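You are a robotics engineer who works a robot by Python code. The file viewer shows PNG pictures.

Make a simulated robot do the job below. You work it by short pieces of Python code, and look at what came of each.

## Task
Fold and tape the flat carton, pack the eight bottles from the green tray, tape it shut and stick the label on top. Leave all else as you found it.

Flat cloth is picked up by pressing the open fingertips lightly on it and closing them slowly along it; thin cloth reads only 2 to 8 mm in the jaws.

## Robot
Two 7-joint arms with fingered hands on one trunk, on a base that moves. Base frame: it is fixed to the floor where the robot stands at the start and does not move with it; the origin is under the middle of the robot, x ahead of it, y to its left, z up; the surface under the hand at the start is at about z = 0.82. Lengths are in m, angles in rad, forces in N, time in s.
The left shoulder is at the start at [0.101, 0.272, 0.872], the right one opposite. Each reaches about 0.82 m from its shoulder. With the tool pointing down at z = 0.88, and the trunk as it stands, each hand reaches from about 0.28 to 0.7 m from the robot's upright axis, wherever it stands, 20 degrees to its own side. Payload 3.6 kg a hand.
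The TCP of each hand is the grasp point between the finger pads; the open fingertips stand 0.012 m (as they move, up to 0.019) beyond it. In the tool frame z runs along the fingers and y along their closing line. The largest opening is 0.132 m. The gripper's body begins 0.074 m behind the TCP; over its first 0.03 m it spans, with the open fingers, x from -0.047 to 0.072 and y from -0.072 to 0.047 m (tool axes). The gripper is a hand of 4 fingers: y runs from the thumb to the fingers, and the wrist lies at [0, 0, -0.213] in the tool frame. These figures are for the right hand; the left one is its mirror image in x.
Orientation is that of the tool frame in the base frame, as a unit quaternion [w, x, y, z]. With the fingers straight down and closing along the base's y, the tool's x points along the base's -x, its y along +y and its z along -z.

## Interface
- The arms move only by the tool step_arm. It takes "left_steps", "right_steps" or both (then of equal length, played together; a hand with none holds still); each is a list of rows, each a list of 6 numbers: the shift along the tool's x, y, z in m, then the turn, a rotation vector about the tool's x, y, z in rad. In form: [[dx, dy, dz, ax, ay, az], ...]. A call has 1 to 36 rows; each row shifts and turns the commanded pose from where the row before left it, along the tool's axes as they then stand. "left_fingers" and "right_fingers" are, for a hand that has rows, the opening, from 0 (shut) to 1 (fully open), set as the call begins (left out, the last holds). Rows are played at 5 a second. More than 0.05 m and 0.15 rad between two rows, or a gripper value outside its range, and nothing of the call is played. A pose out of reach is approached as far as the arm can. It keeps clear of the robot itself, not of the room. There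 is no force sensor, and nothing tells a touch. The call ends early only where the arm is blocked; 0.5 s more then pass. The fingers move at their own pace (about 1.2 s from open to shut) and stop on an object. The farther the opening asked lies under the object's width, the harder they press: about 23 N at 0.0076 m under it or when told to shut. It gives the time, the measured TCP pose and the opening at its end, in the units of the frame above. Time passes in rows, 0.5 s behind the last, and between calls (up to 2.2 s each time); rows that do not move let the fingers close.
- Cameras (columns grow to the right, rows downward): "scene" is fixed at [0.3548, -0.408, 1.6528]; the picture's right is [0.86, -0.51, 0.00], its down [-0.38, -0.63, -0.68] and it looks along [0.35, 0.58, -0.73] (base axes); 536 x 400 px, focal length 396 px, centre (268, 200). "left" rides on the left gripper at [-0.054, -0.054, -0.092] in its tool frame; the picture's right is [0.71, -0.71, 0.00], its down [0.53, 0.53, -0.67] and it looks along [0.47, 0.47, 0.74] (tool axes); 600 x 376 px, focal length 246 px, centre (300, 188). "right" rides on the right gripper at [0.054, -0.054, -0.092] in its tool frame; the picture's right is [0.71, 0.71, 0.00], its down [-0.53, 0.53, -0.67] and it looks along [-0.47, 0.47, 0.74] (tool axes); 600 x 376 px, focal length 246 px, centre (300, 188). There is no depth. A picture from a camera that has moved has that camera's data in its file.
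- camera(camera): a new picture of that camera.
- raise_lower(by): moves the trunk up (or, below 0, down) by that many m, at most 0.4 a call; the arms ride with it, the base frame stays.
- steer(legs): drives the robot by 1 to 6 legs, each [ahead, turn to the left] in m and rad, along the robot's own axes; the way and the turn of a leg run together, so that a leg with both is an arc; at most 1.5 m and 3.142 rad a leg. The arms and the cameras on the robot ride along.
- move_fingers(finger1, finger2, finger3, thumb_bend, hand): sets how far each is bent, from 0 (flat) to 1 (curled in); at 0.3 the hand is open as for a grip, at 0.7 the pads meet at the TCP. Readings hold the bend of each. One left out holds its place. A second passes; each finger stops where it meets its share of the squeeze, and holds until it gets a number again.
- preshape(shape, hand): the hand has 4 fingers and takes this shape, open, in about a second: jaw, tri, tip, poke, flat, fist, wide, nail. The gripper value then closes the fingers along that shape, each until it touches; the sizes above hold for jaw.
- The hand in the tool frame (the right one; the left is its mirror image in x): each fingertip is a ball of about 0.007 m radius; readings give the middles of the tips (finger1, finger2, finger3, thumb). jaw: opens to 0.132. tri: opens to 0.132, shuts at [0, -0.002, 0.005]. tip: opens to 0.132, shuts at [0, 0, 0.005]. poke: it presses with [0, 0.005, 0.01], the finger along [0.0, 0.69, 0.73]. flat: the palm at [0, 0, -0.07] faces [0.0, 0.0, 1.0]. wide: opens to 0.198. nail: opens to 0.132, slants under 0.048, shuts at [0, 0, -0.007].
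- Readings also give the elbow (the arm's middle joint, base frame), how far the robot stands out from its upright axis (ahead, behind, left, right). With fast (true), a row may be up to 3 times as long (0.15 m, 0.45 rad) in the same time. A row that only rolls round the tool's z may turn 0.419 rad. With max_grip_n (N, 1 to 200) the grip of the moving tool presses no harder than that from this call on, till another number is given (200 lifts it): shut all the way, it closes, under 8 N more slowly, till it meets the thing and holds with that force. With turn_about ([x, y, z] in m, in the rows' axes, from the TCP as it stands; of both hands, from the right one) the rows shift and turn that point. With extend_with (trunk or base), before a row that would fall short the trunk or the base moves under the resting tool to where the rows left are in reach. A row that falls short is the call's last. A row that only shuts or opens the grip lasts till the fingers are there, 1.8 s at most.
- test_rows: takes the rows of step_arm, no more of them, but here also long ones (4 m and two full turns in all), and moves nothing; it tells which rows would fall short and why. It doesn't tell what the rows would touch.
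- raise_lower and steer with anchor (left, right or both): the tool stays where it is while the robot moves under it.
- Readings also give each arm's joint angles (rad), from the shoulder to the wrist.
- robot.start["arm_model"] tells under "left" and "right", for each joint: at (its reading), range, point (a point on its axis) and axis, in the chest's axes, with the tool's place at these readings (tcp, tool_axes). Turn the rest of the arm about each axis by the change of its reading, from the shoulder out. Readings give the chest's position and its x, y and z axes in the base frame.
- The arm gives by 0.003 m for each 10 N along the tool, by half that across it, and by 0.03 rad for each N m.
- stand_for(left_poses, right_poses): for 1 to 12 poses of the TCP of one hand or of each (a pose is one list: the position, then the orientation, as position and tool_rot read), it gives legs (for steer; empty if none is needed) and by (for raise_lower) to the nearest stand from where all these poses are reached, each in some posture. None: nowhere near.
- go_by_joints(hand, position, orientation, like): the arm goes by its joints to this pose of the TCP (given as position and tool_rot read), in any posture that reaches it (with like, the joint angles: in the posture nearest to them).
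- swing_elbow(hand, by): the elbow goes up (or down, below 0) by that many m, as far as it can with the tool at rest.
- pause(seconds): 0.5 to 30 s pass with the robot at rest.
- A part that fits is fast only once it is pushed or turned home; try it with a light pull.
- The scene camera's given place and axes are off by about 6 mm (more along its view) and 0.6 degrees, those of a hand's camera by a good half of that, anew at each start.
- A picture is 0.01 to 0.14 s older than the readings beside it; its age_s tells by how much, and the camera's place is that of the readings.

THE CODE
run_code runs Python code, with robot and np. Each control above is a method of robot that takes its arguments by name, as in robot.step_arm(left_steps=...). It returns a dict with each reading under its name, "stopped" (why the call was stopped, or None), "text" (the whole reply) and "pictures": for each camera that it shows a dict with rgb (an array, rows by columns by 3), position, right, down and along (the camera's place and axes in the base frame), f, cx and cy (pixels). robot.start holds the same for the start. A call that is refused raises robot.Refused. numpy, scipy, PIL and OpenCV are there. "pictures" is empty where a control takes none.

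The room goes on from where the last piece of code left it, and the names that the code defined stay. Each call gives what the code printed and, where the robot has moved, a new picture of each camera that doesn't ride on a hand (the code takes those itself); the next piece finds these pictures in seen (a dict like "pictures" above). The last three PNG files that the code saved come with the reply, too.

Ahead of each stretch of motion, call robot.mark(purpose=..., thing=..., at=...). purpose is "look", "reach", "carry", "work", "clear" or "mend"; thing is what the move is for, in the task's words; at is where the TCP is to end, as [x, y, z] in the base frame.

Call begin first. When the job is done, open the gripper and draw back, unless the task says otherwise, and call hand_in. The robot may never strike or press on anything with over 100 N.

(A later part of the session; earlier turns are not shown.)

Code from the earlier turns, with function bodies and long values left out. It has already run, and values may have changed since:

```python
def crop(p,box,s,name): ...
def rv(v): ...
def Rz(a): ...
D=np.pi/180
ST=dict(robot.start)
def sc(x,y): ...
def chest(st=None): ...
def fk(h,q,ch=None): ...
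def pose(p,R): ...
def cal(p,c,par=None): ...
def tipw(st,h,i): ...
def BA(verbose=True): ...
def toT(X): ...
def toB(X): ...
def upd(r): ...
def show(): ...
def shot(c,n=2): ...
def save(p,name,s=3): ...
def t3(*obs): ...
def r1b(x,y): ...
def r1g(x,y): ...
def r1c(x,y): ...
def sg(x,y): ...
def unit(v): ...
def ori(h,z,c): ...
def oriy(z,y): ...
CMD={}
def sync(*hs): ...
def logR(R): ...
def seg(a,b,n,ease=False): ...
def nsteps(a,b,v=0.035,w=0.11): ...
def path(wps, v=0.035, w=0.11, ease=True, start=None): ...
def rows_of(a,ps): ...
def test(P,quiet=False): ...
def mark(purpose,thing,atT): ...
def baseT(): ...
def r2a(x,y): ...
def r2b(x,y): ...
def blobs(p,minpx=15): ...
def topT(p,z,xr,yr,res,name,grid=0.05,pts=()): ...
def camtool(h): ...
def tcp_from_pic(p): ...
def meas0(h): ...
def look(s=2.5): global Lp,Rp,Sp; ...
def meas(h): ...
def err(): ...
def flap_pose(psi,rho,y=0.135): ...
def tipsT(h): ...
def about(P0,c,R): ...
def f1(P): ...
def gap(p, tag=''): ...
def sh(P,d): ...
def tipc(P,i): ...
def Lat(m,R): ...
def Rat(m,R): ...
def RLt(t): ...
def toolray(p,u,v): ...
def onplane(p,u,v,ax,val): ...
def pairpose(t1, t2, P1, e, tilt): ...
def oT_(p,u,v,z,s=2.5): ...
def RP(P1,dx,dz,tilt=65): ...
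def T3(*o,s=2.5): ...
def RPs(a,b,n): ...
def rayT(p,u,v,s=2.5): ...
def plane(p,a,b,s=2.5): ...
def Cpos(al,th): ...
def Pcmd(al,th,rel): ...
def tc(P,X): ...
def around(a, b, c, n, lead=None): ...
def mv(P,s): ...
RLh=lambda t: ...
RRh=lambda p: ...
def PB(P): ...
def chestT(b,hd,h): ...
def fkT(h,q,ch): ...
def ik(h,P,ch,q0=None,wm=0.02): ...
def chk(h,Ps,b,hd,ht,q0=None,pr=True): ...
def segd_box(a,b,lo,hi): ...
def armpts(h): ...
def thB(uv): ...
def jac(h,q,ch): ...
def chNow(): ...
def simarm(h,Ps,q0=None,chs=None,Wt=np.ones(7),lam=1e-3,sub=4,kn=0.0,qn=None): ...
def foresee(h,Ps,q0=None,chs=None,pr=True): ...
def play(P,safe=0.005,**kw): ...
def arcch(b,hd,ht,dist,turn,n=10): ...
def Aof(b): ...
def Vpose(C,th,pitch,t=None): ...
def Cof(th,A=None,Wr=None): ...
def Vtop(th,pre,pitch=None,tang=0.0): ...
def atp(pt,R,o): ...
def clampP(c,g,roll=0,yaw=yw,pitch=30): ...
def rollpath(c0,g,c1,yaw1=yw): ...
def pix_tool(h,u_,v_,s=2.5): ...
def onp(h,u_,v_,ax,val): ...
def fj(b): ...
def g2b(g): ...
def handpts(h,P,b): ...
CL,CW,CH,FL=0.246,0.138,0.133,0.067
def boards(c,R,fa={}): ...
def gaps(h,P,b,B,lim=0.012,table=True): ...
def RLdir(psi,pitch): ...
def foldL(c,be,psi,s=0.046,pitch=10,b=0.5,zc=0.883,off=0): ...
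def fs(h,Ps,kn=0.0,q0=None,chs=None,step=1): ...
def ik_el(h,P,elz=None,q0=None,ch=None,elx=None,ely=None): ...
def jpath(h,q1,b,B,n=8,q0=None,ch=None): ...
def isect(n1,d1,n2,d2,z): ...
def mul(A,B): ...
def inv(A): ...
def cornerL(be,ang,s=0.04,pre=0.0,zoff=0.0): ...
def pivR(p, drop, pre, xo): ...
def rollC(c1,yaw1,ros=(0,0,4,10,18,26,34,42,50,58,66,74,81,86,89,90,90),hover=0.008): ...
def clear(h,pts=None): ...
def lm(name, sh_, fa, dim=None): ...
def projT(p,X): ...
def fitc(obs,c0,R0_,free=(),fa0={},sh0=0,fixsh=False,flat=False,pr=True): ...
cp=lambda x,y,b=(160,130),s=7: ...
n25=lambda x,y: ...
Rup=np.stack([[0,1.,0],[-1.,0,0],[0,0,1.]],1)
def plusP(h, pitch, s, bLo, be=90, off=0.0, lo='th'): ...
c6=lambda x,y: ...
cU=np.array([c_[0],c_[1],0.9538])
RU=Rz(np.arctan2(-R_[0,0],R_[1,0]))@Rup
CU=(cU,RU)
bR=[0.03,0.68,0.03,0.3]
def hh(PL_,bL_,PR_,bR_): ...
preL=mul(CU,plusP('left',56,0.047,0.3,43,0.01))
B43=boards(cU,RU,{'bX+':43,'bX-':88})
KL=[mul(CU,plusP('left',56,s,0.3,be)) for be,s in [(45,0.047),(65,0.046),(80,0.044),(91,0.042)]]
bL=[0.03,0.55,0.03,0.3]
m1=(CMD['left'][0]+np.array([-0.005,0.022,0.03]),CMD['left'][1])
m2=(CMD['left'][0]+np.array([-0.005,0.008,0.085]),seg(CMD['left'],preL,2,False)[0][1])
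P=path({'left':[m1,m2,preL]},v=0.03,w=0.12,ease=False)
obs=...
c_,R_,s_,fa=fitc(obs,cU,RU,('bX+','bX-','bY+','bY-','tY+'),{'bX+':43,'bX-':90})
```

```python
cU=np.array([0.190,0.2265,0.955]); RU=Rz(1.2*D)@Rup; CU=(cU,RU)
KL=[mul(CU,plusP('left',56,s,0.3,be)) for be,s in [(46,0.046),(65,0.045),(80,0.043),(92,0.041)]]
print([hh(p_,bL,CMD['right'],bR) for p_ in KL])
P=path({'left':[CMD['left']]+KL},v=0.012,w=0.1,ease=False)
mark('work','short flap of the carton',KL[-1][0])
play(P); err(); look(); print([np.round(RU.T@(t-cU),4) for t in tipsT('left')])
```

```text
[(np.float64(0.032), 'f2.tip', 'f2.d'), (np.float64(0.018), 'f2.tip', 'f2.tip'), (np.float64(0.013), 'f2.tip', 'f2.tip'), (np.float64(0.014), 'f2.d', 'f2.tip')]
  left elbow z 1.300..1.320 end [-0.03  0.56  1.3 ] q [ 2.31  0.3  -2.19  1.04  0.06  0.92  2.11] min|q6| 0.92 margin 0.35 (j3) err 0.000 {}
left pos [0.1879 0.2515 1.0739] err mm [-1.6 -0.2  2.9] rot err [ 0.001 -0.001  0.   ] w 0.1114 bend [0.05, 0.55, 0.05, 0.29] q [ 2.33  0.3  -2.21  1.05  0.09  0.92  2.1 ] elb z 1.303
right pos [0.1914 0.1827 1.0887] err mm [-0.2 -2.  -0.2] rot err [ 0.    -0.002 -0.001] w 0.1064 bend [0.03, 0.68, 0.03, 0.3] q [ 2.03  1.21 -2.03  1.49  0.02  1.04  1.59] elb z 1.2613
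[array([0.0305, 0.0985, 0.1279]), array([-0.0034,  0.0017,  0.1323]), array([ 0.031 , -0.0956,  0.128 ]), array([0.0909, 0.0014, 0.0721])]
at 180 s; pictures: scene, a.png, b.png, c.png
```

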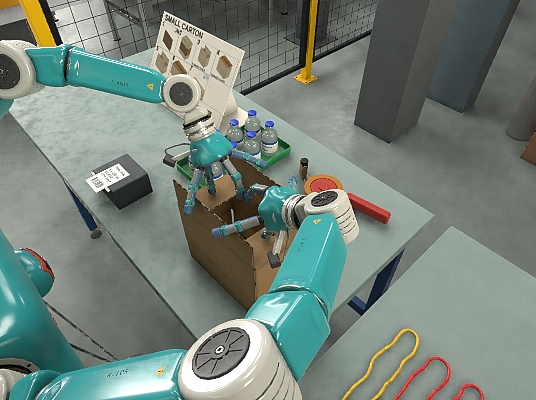

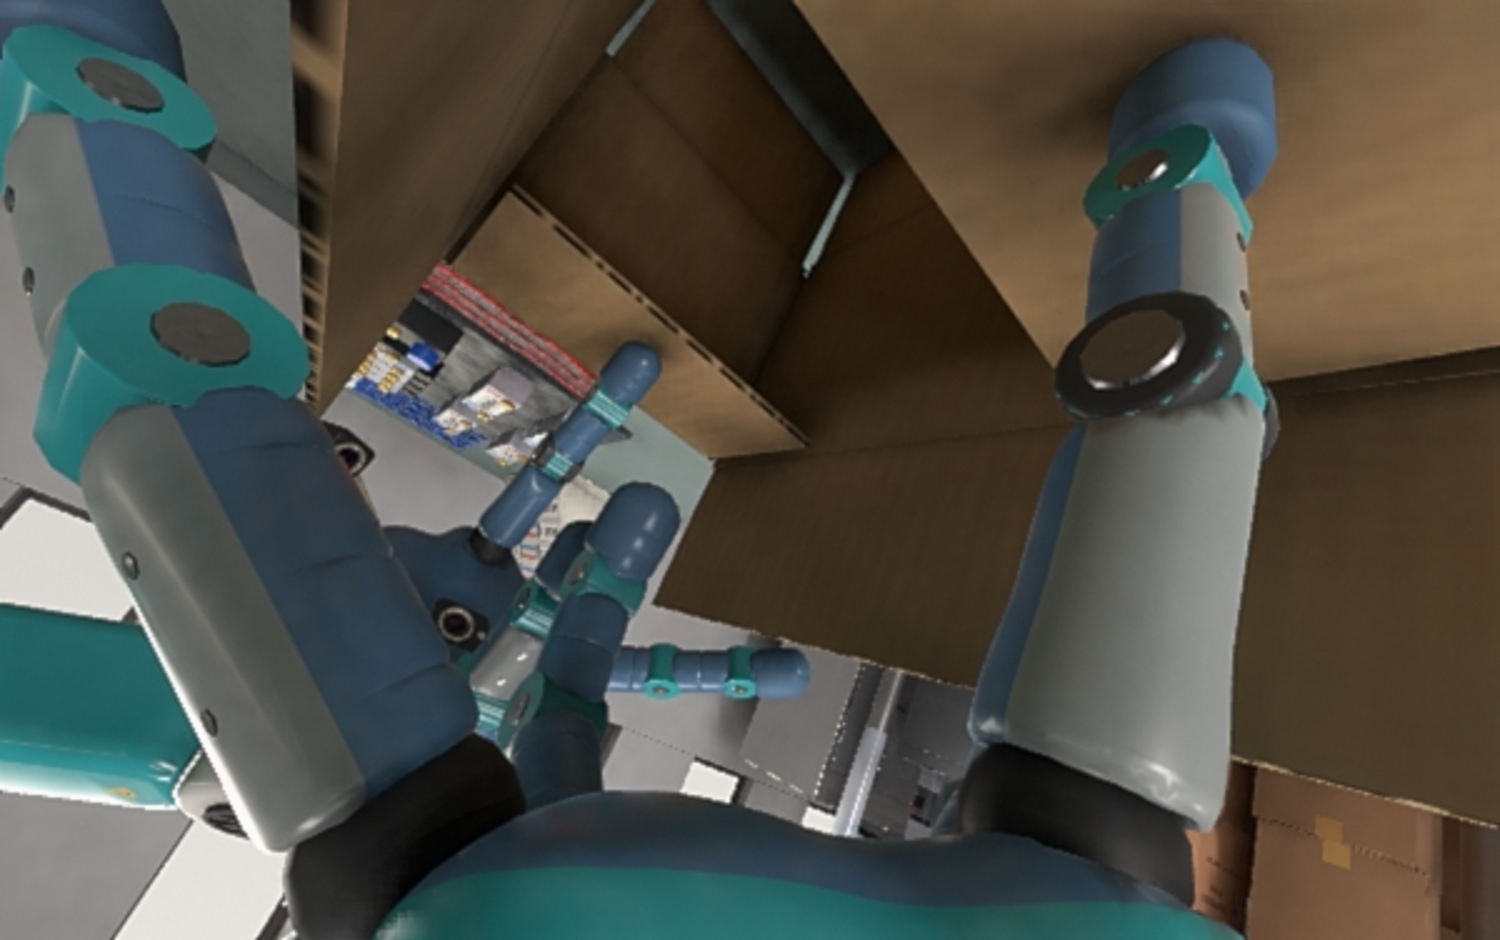

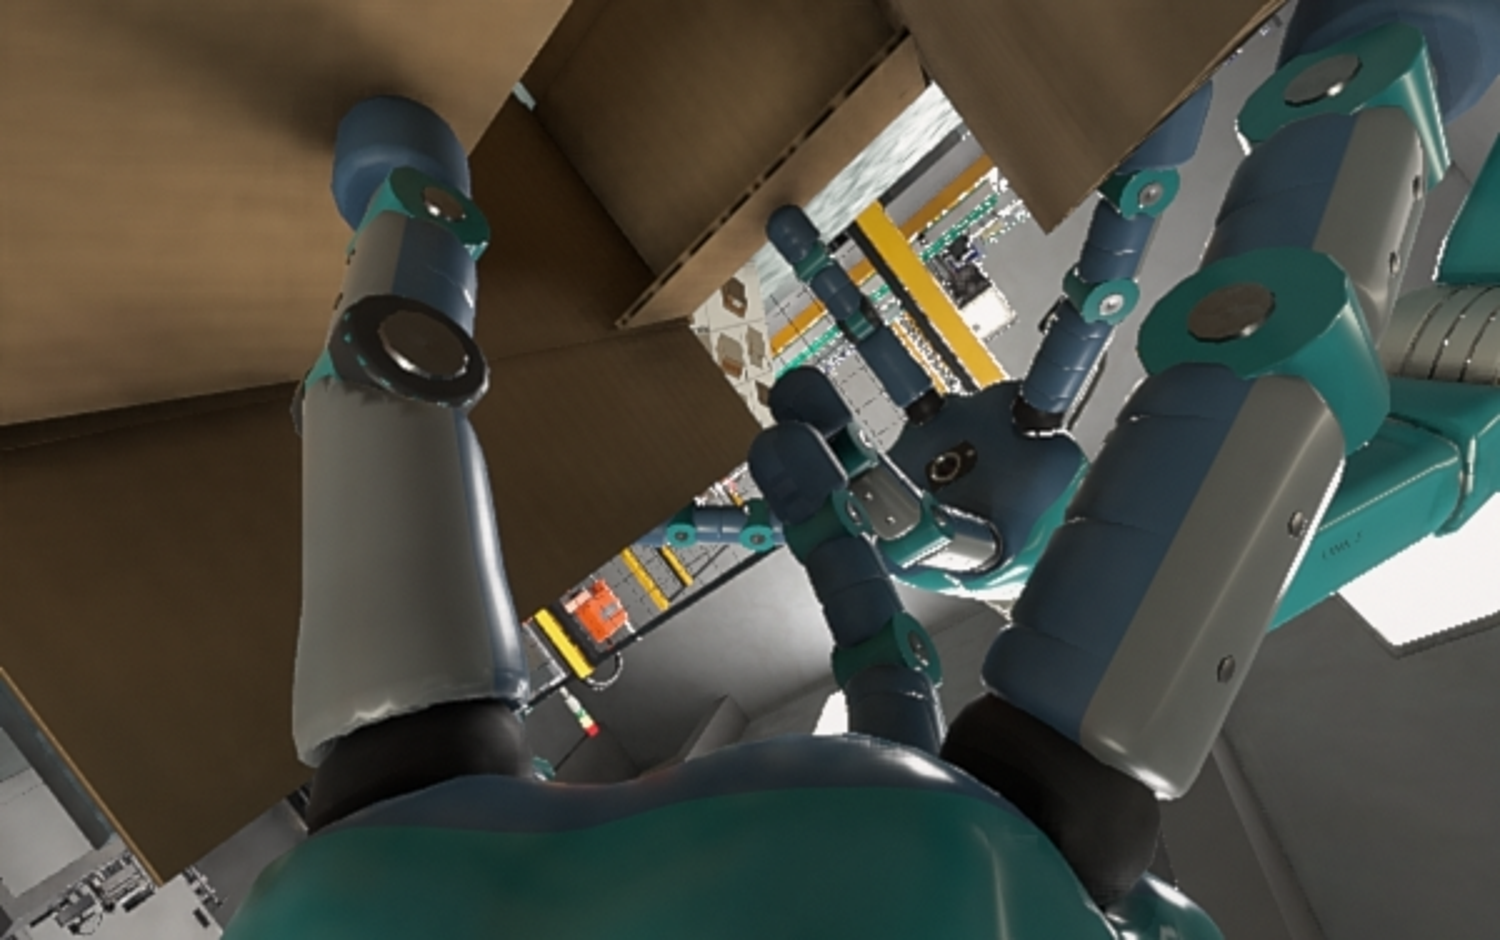

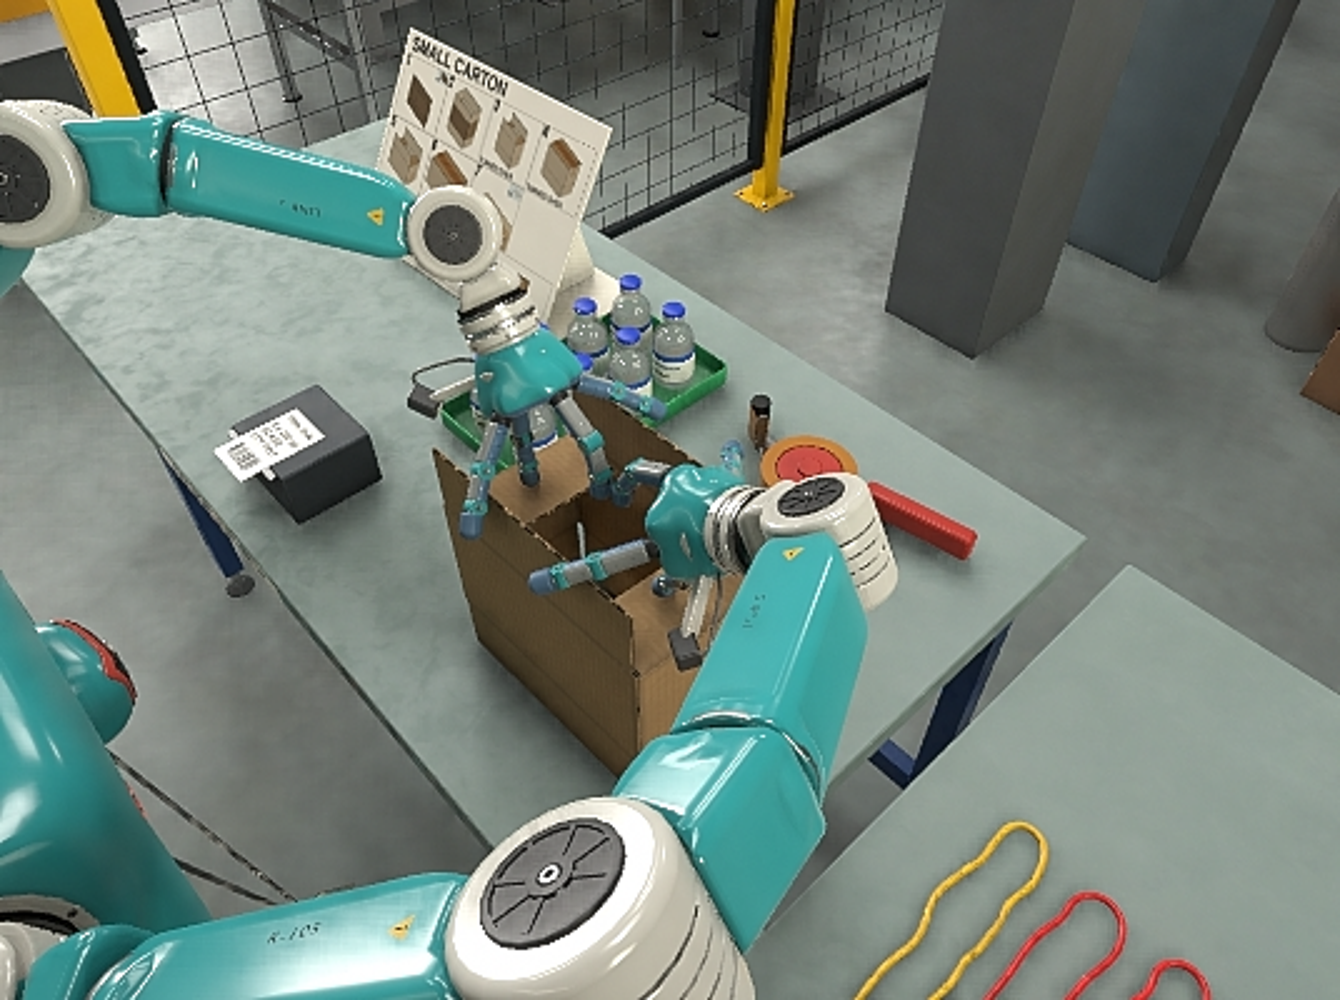

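```python
mark('work','long flaps of the carton',CMD['left'][0])
upd(robot.move_fingers(hand='left',finger1=0.48,finger3=0.48)); print(ST['left_bend'])
th_=tipsT('left')[3]; L1_=about(CMD['left'],th_,rv(RU[:,1]*(-8*D)))
print(L1_[1][:,2],L1_[0],hh(L1_,[0.48,0.55,0.48,0.3],CMD['right'],bR))
look()
```

```text
[0.31, 0.55, 0.31, 0.3]
[ 0.0092 -0.4383 -0.8988] [0.1896 0.2465 1.0628] (np.float64(0.004), 'f2.m', 'f2.tip')
at 181 s; pictures: scene, a.png, b.png, c.png
```

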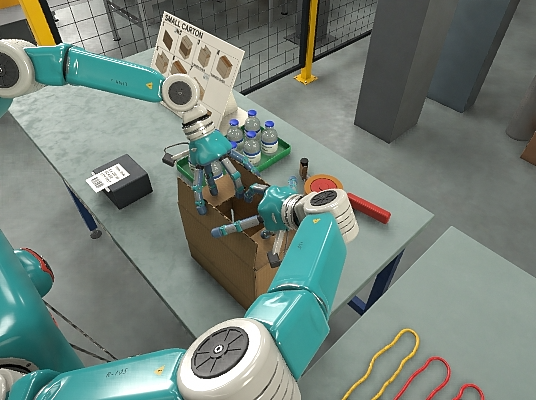

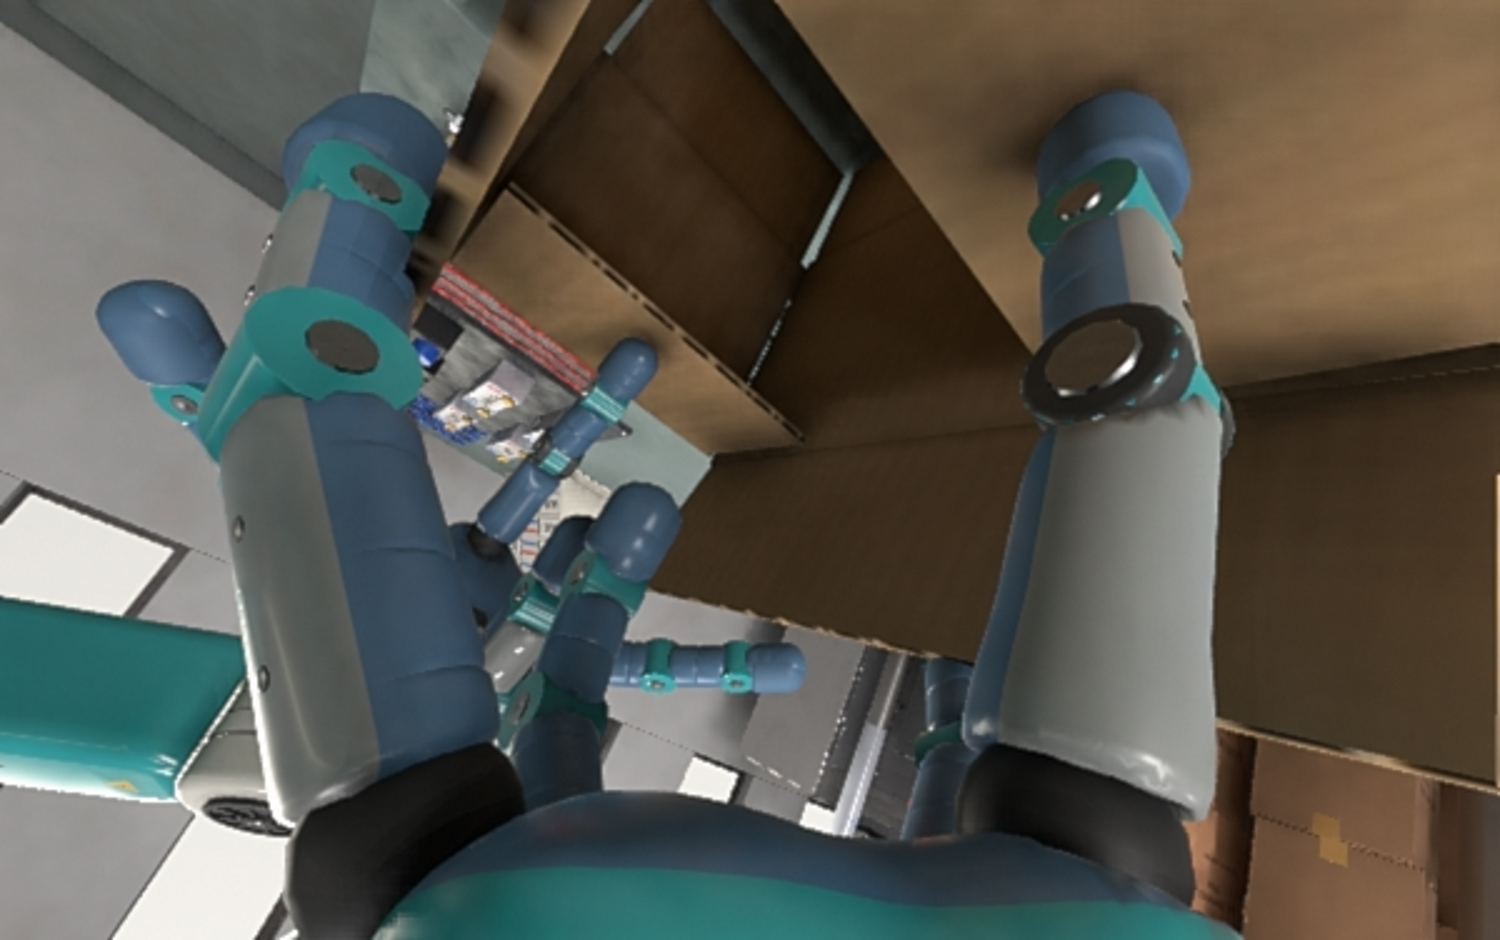

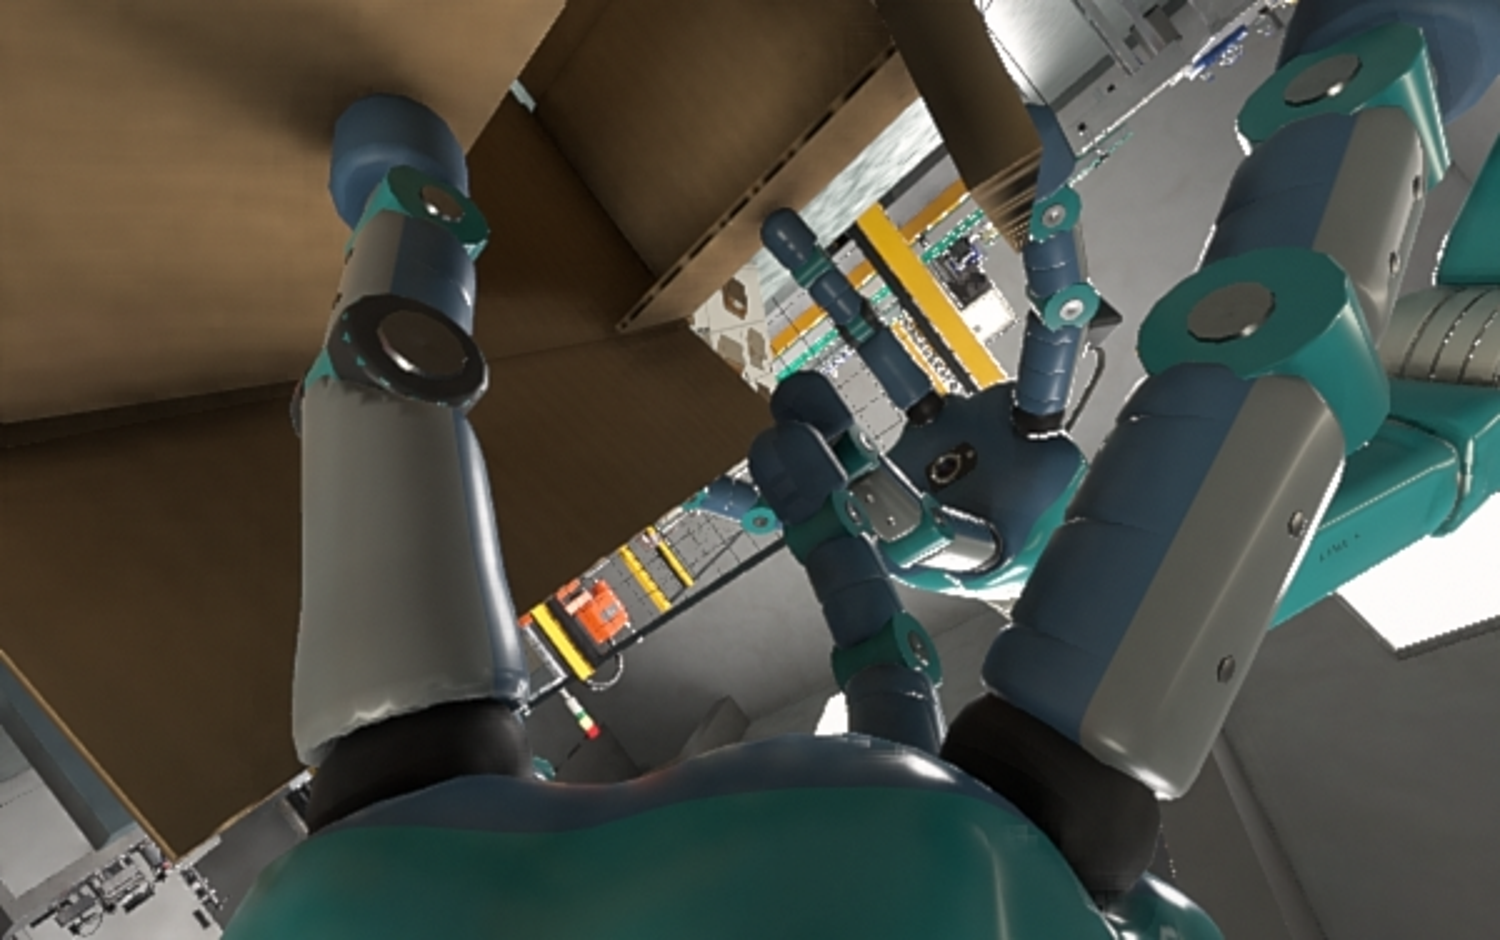

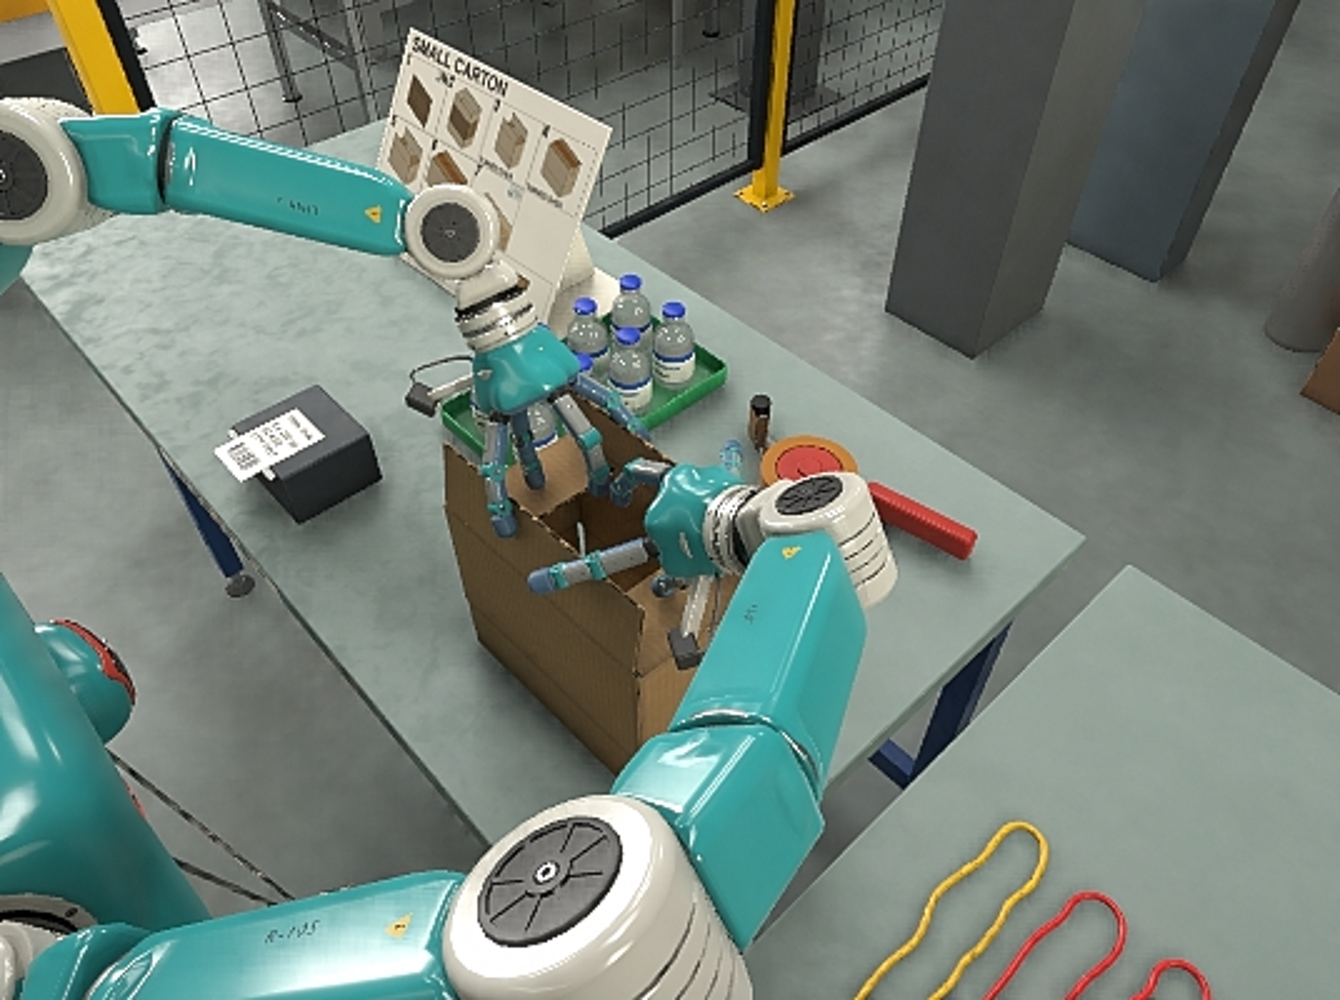

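```python
L1_=sh(about(CMD['left'],th_,rv(RU[:,1]*(-5*D))),[0,0.001,-0.003])
print(hh(L1_,[0.48,0.55,0.48,0.3],CMD['right'],bR))
play({'left':seg(CMD['left'],L1_,3,True)}); err(); look(); print([np.round(RU.T@(t-cU),4) for t in tipsT('left')])
```

```text
(np.float64(0.008), 'f2.m', 'f2.tip')
  left elbow z 1.294..1.300 end [-0.03  0.54  1.29] q [ 2.32  0.22 -2.24  0.96  0.05  1.    2.15] min|q6| 0.95 margin 0.33 (j3) err 0.000 {}
left pos [0.1888 0.2514 1.0684] err mm [-0.8  2.1  5.4] rot err [-0.003 -0.004  0.008] w 0.0855 bend [0.32, 0.55, 0.32, 0.31] q [ 2.34  0.23 -2.25  0.97  0.06  1.    2.15] elb z 1.2993
right pos [0.1903 0.1831 1.089 ] err mm [-1.2 -1.6  0.1] rot err [-0.001 -0.002  0.   ] w 0.1068 bend [0.03, 0.68, 0.03, 0.3] q [ 2.03  1.21 -2.03  1.49  0.02  1.04  1.59] elb z 1.2628
[array([0.022 , 0.0708, 0.1091]), array([-0.0046,  0.0006,  0.1243]), array([ 0.0236, -0.0692,  0.1093]), array([ 0.0855, -0.0002,  0.0739])]
at 182 s; pictures: scene, a.png, b.png, c.png
```

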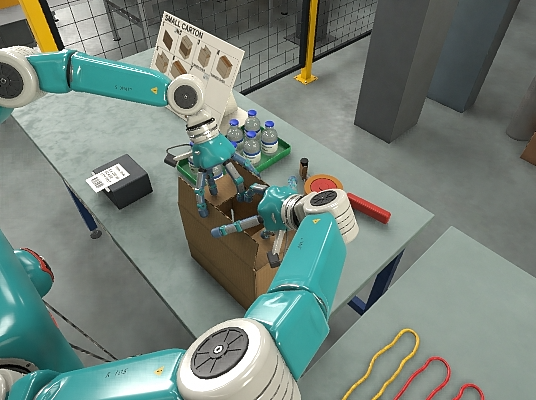

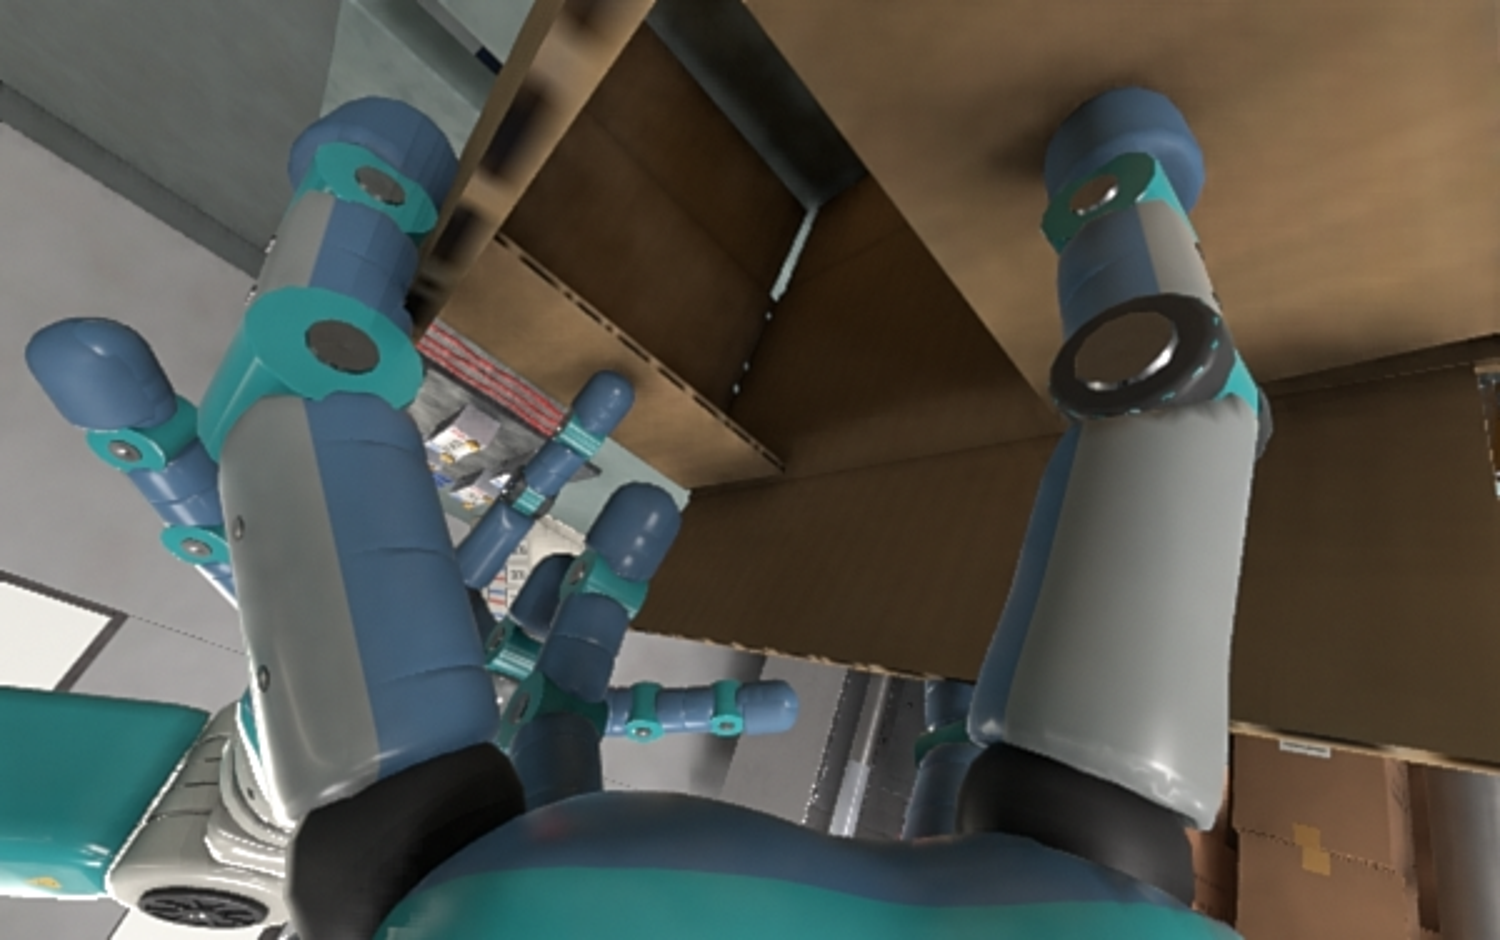

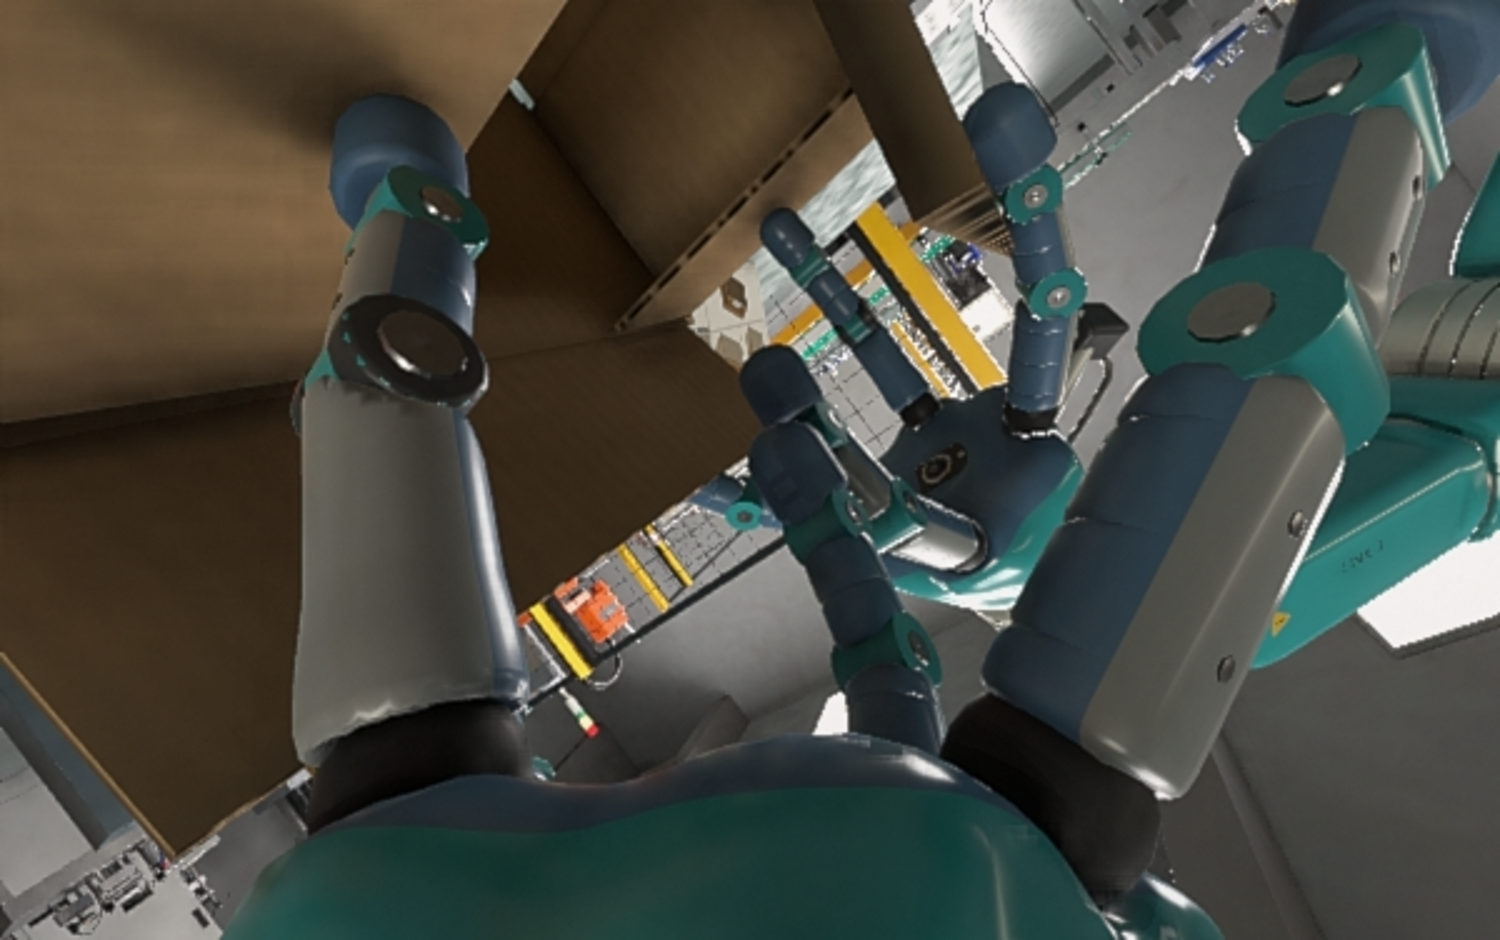

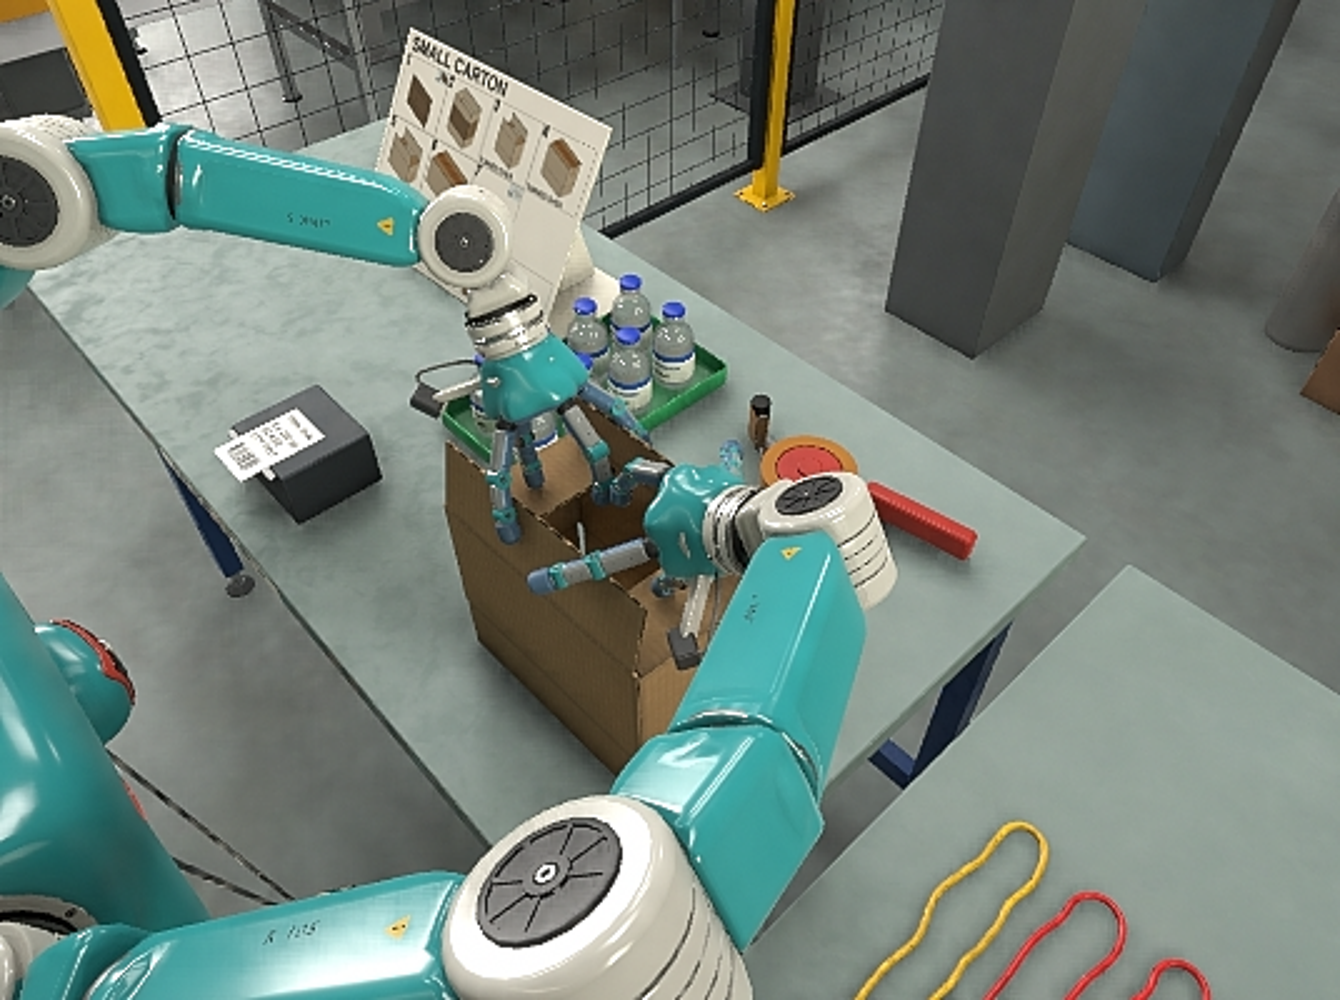

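```python
crop(Lp,(380,90,600,330),5,'a.png'); crop(Rp,(230,0,470,200),5,'b.png'); crop(Sp,(165,145,300,285),9,'c.png')
print(ST['left_fingertips'])
```

```text
[[-0.0701, 0.0002, 0.0046], [-0.0001, 0.0311, 0.0048], [0.0699, -0.0005, 0.0047], [0.0012, -0.0721, 0.0049]]
at 182 s; pictures: a.png, b.png, c.png
```

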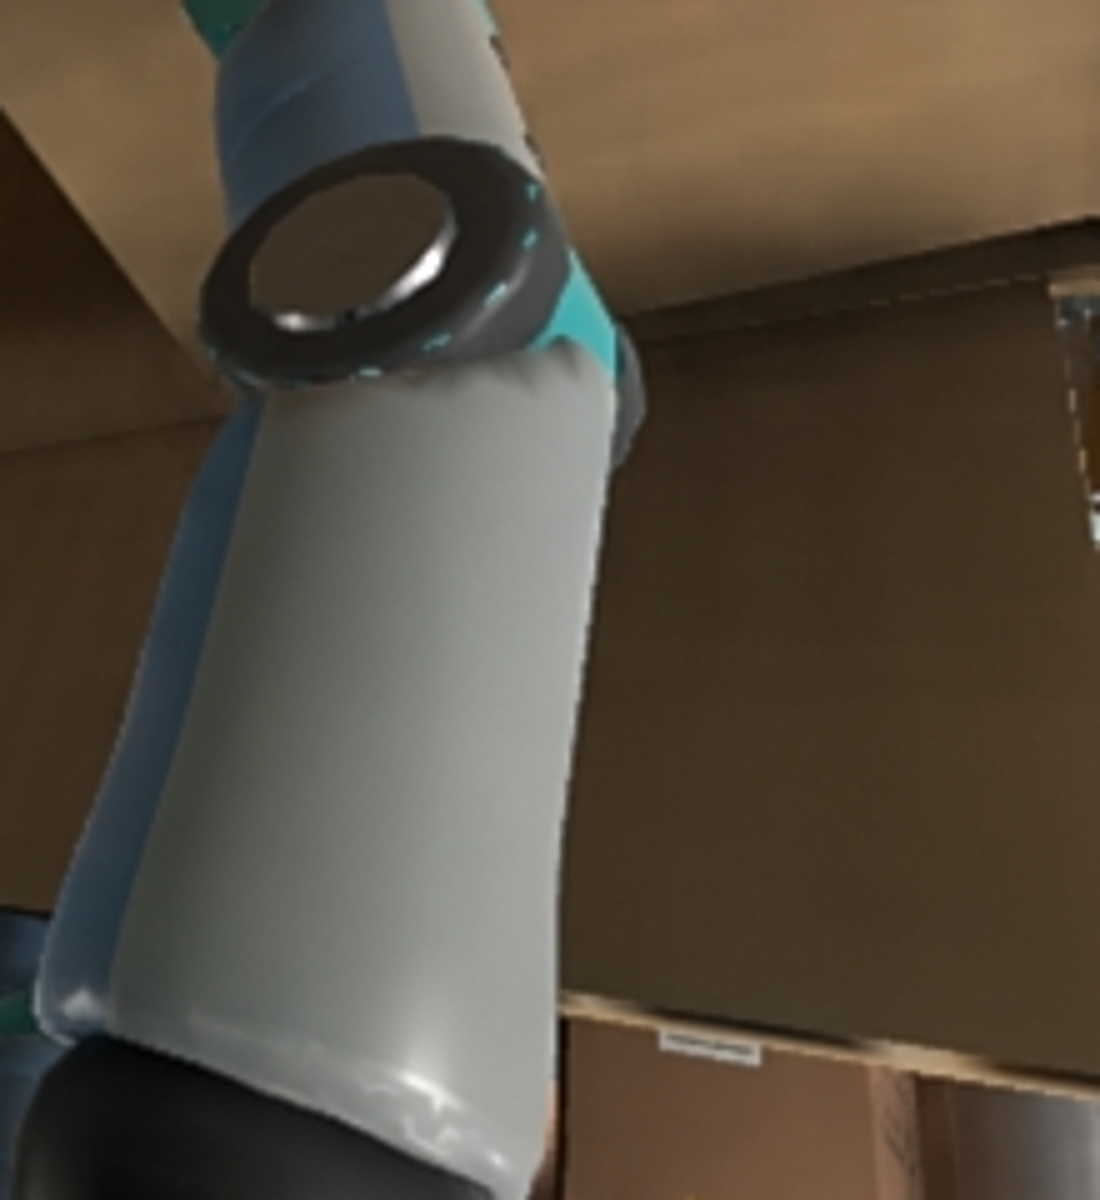

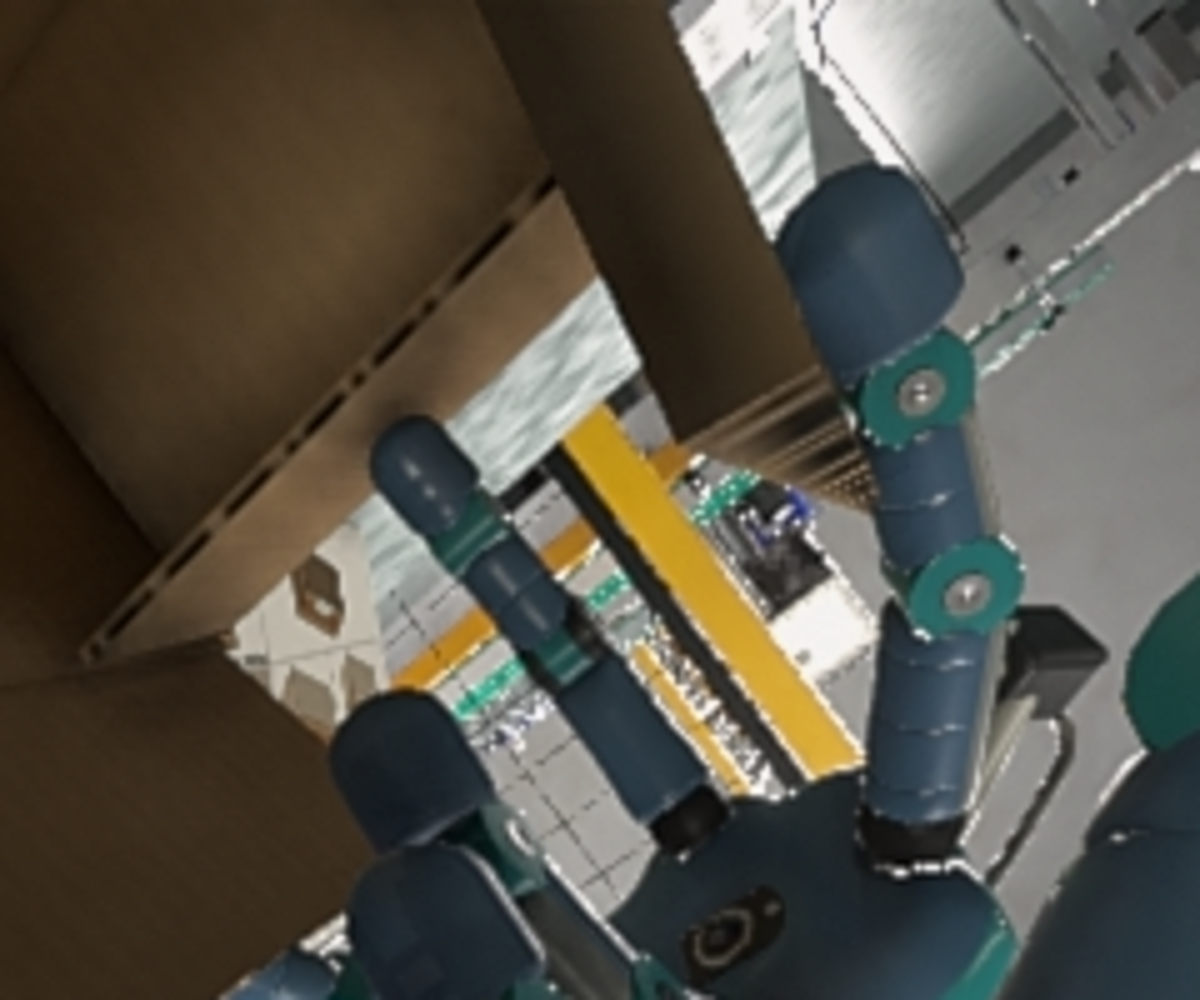

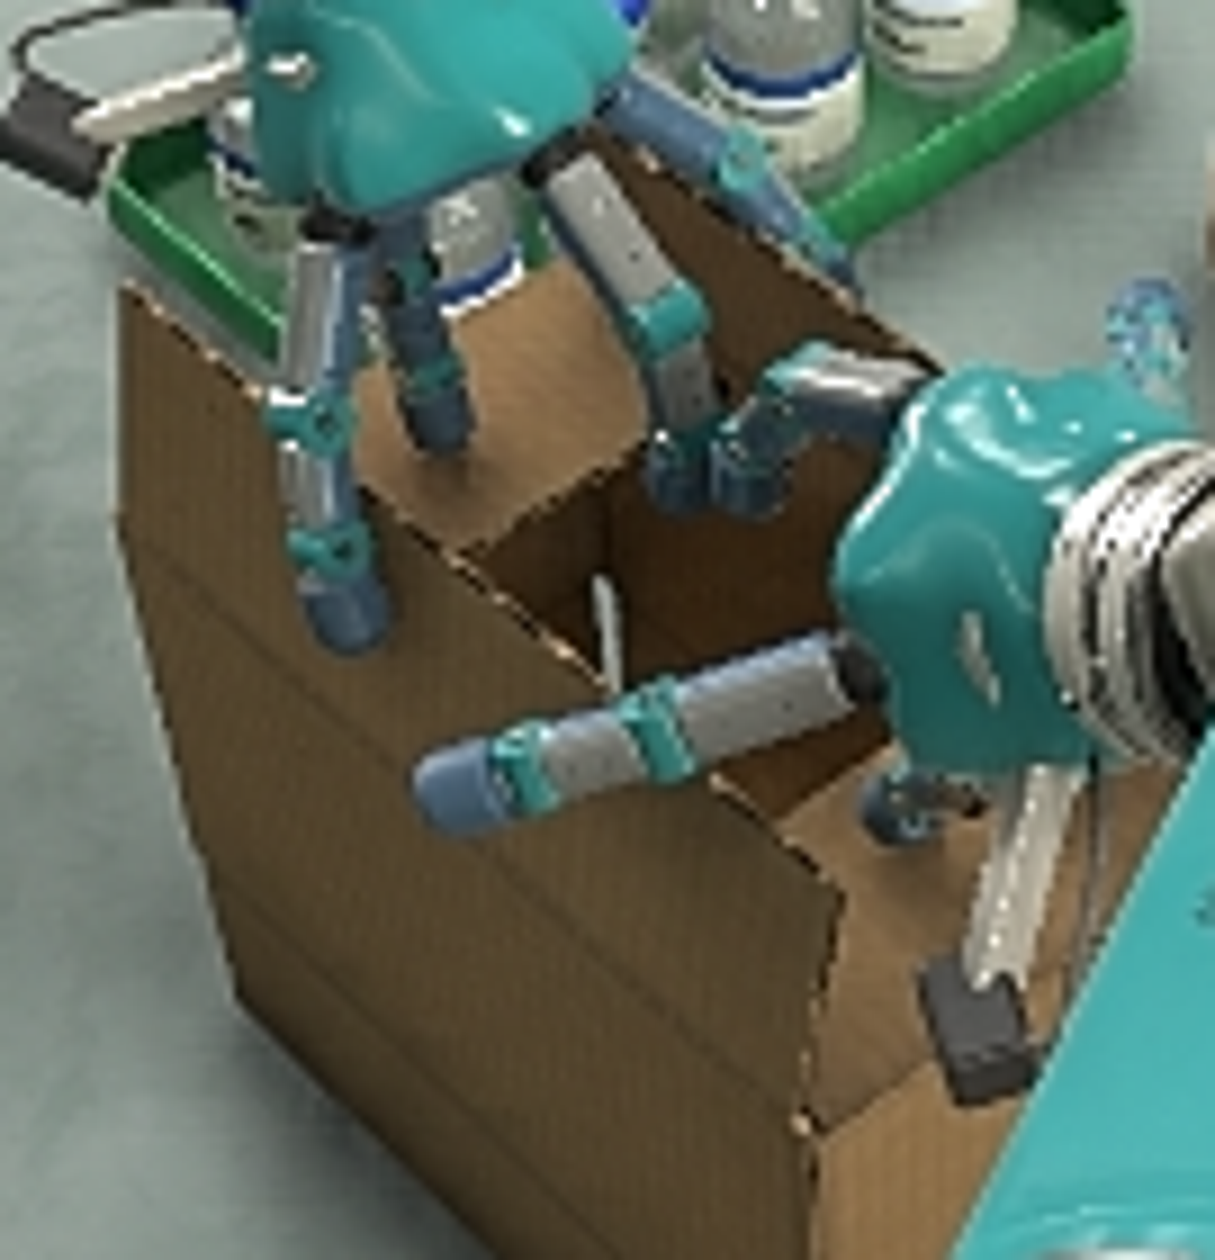

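```python
upd(robot.move_fingers(hand='left',finger1=0.55,finger3=0.55)); err(); look(); print([np.round(RU.T@(t-cU),4) for t in tipsT('left')]); crop(Sp,(165,145,300,285),9,'c.png')
```

```text
left pos [0.1904 0.2509 1.0668] err mm [0.9 1.6 3.8] rot err [ 0.007 -0.007  0.006] w 0.0838 bend [0.32, 0.55, 0.32, 0.3] q [ 2.34  0.23 -2.25  0.96  0.06  1.01  2.15] elb z 1.2971
right pos [0.1904 0.183  1.0888] err mm [-1.2 -1.8 -0.1] rot err [ 0.    -0.003 -0.   ] w 0.1067 bend [0.03, 0.68, 0.03, 0.3] q [ 2.03  1.21 -2.03  1.49  0.02  1.04  1.59] elb z 1.2628
[array([0.0216, 0.0695, 0.1068]), array([-0.0052, -0.0009,  0.1224]), array([ 0.023 , -0.0709,  0.1079]), array([ 0.0808, -0.0006,  0.0721])]
at 183 s; pictures: scene, a.png, b.png, c.png
```

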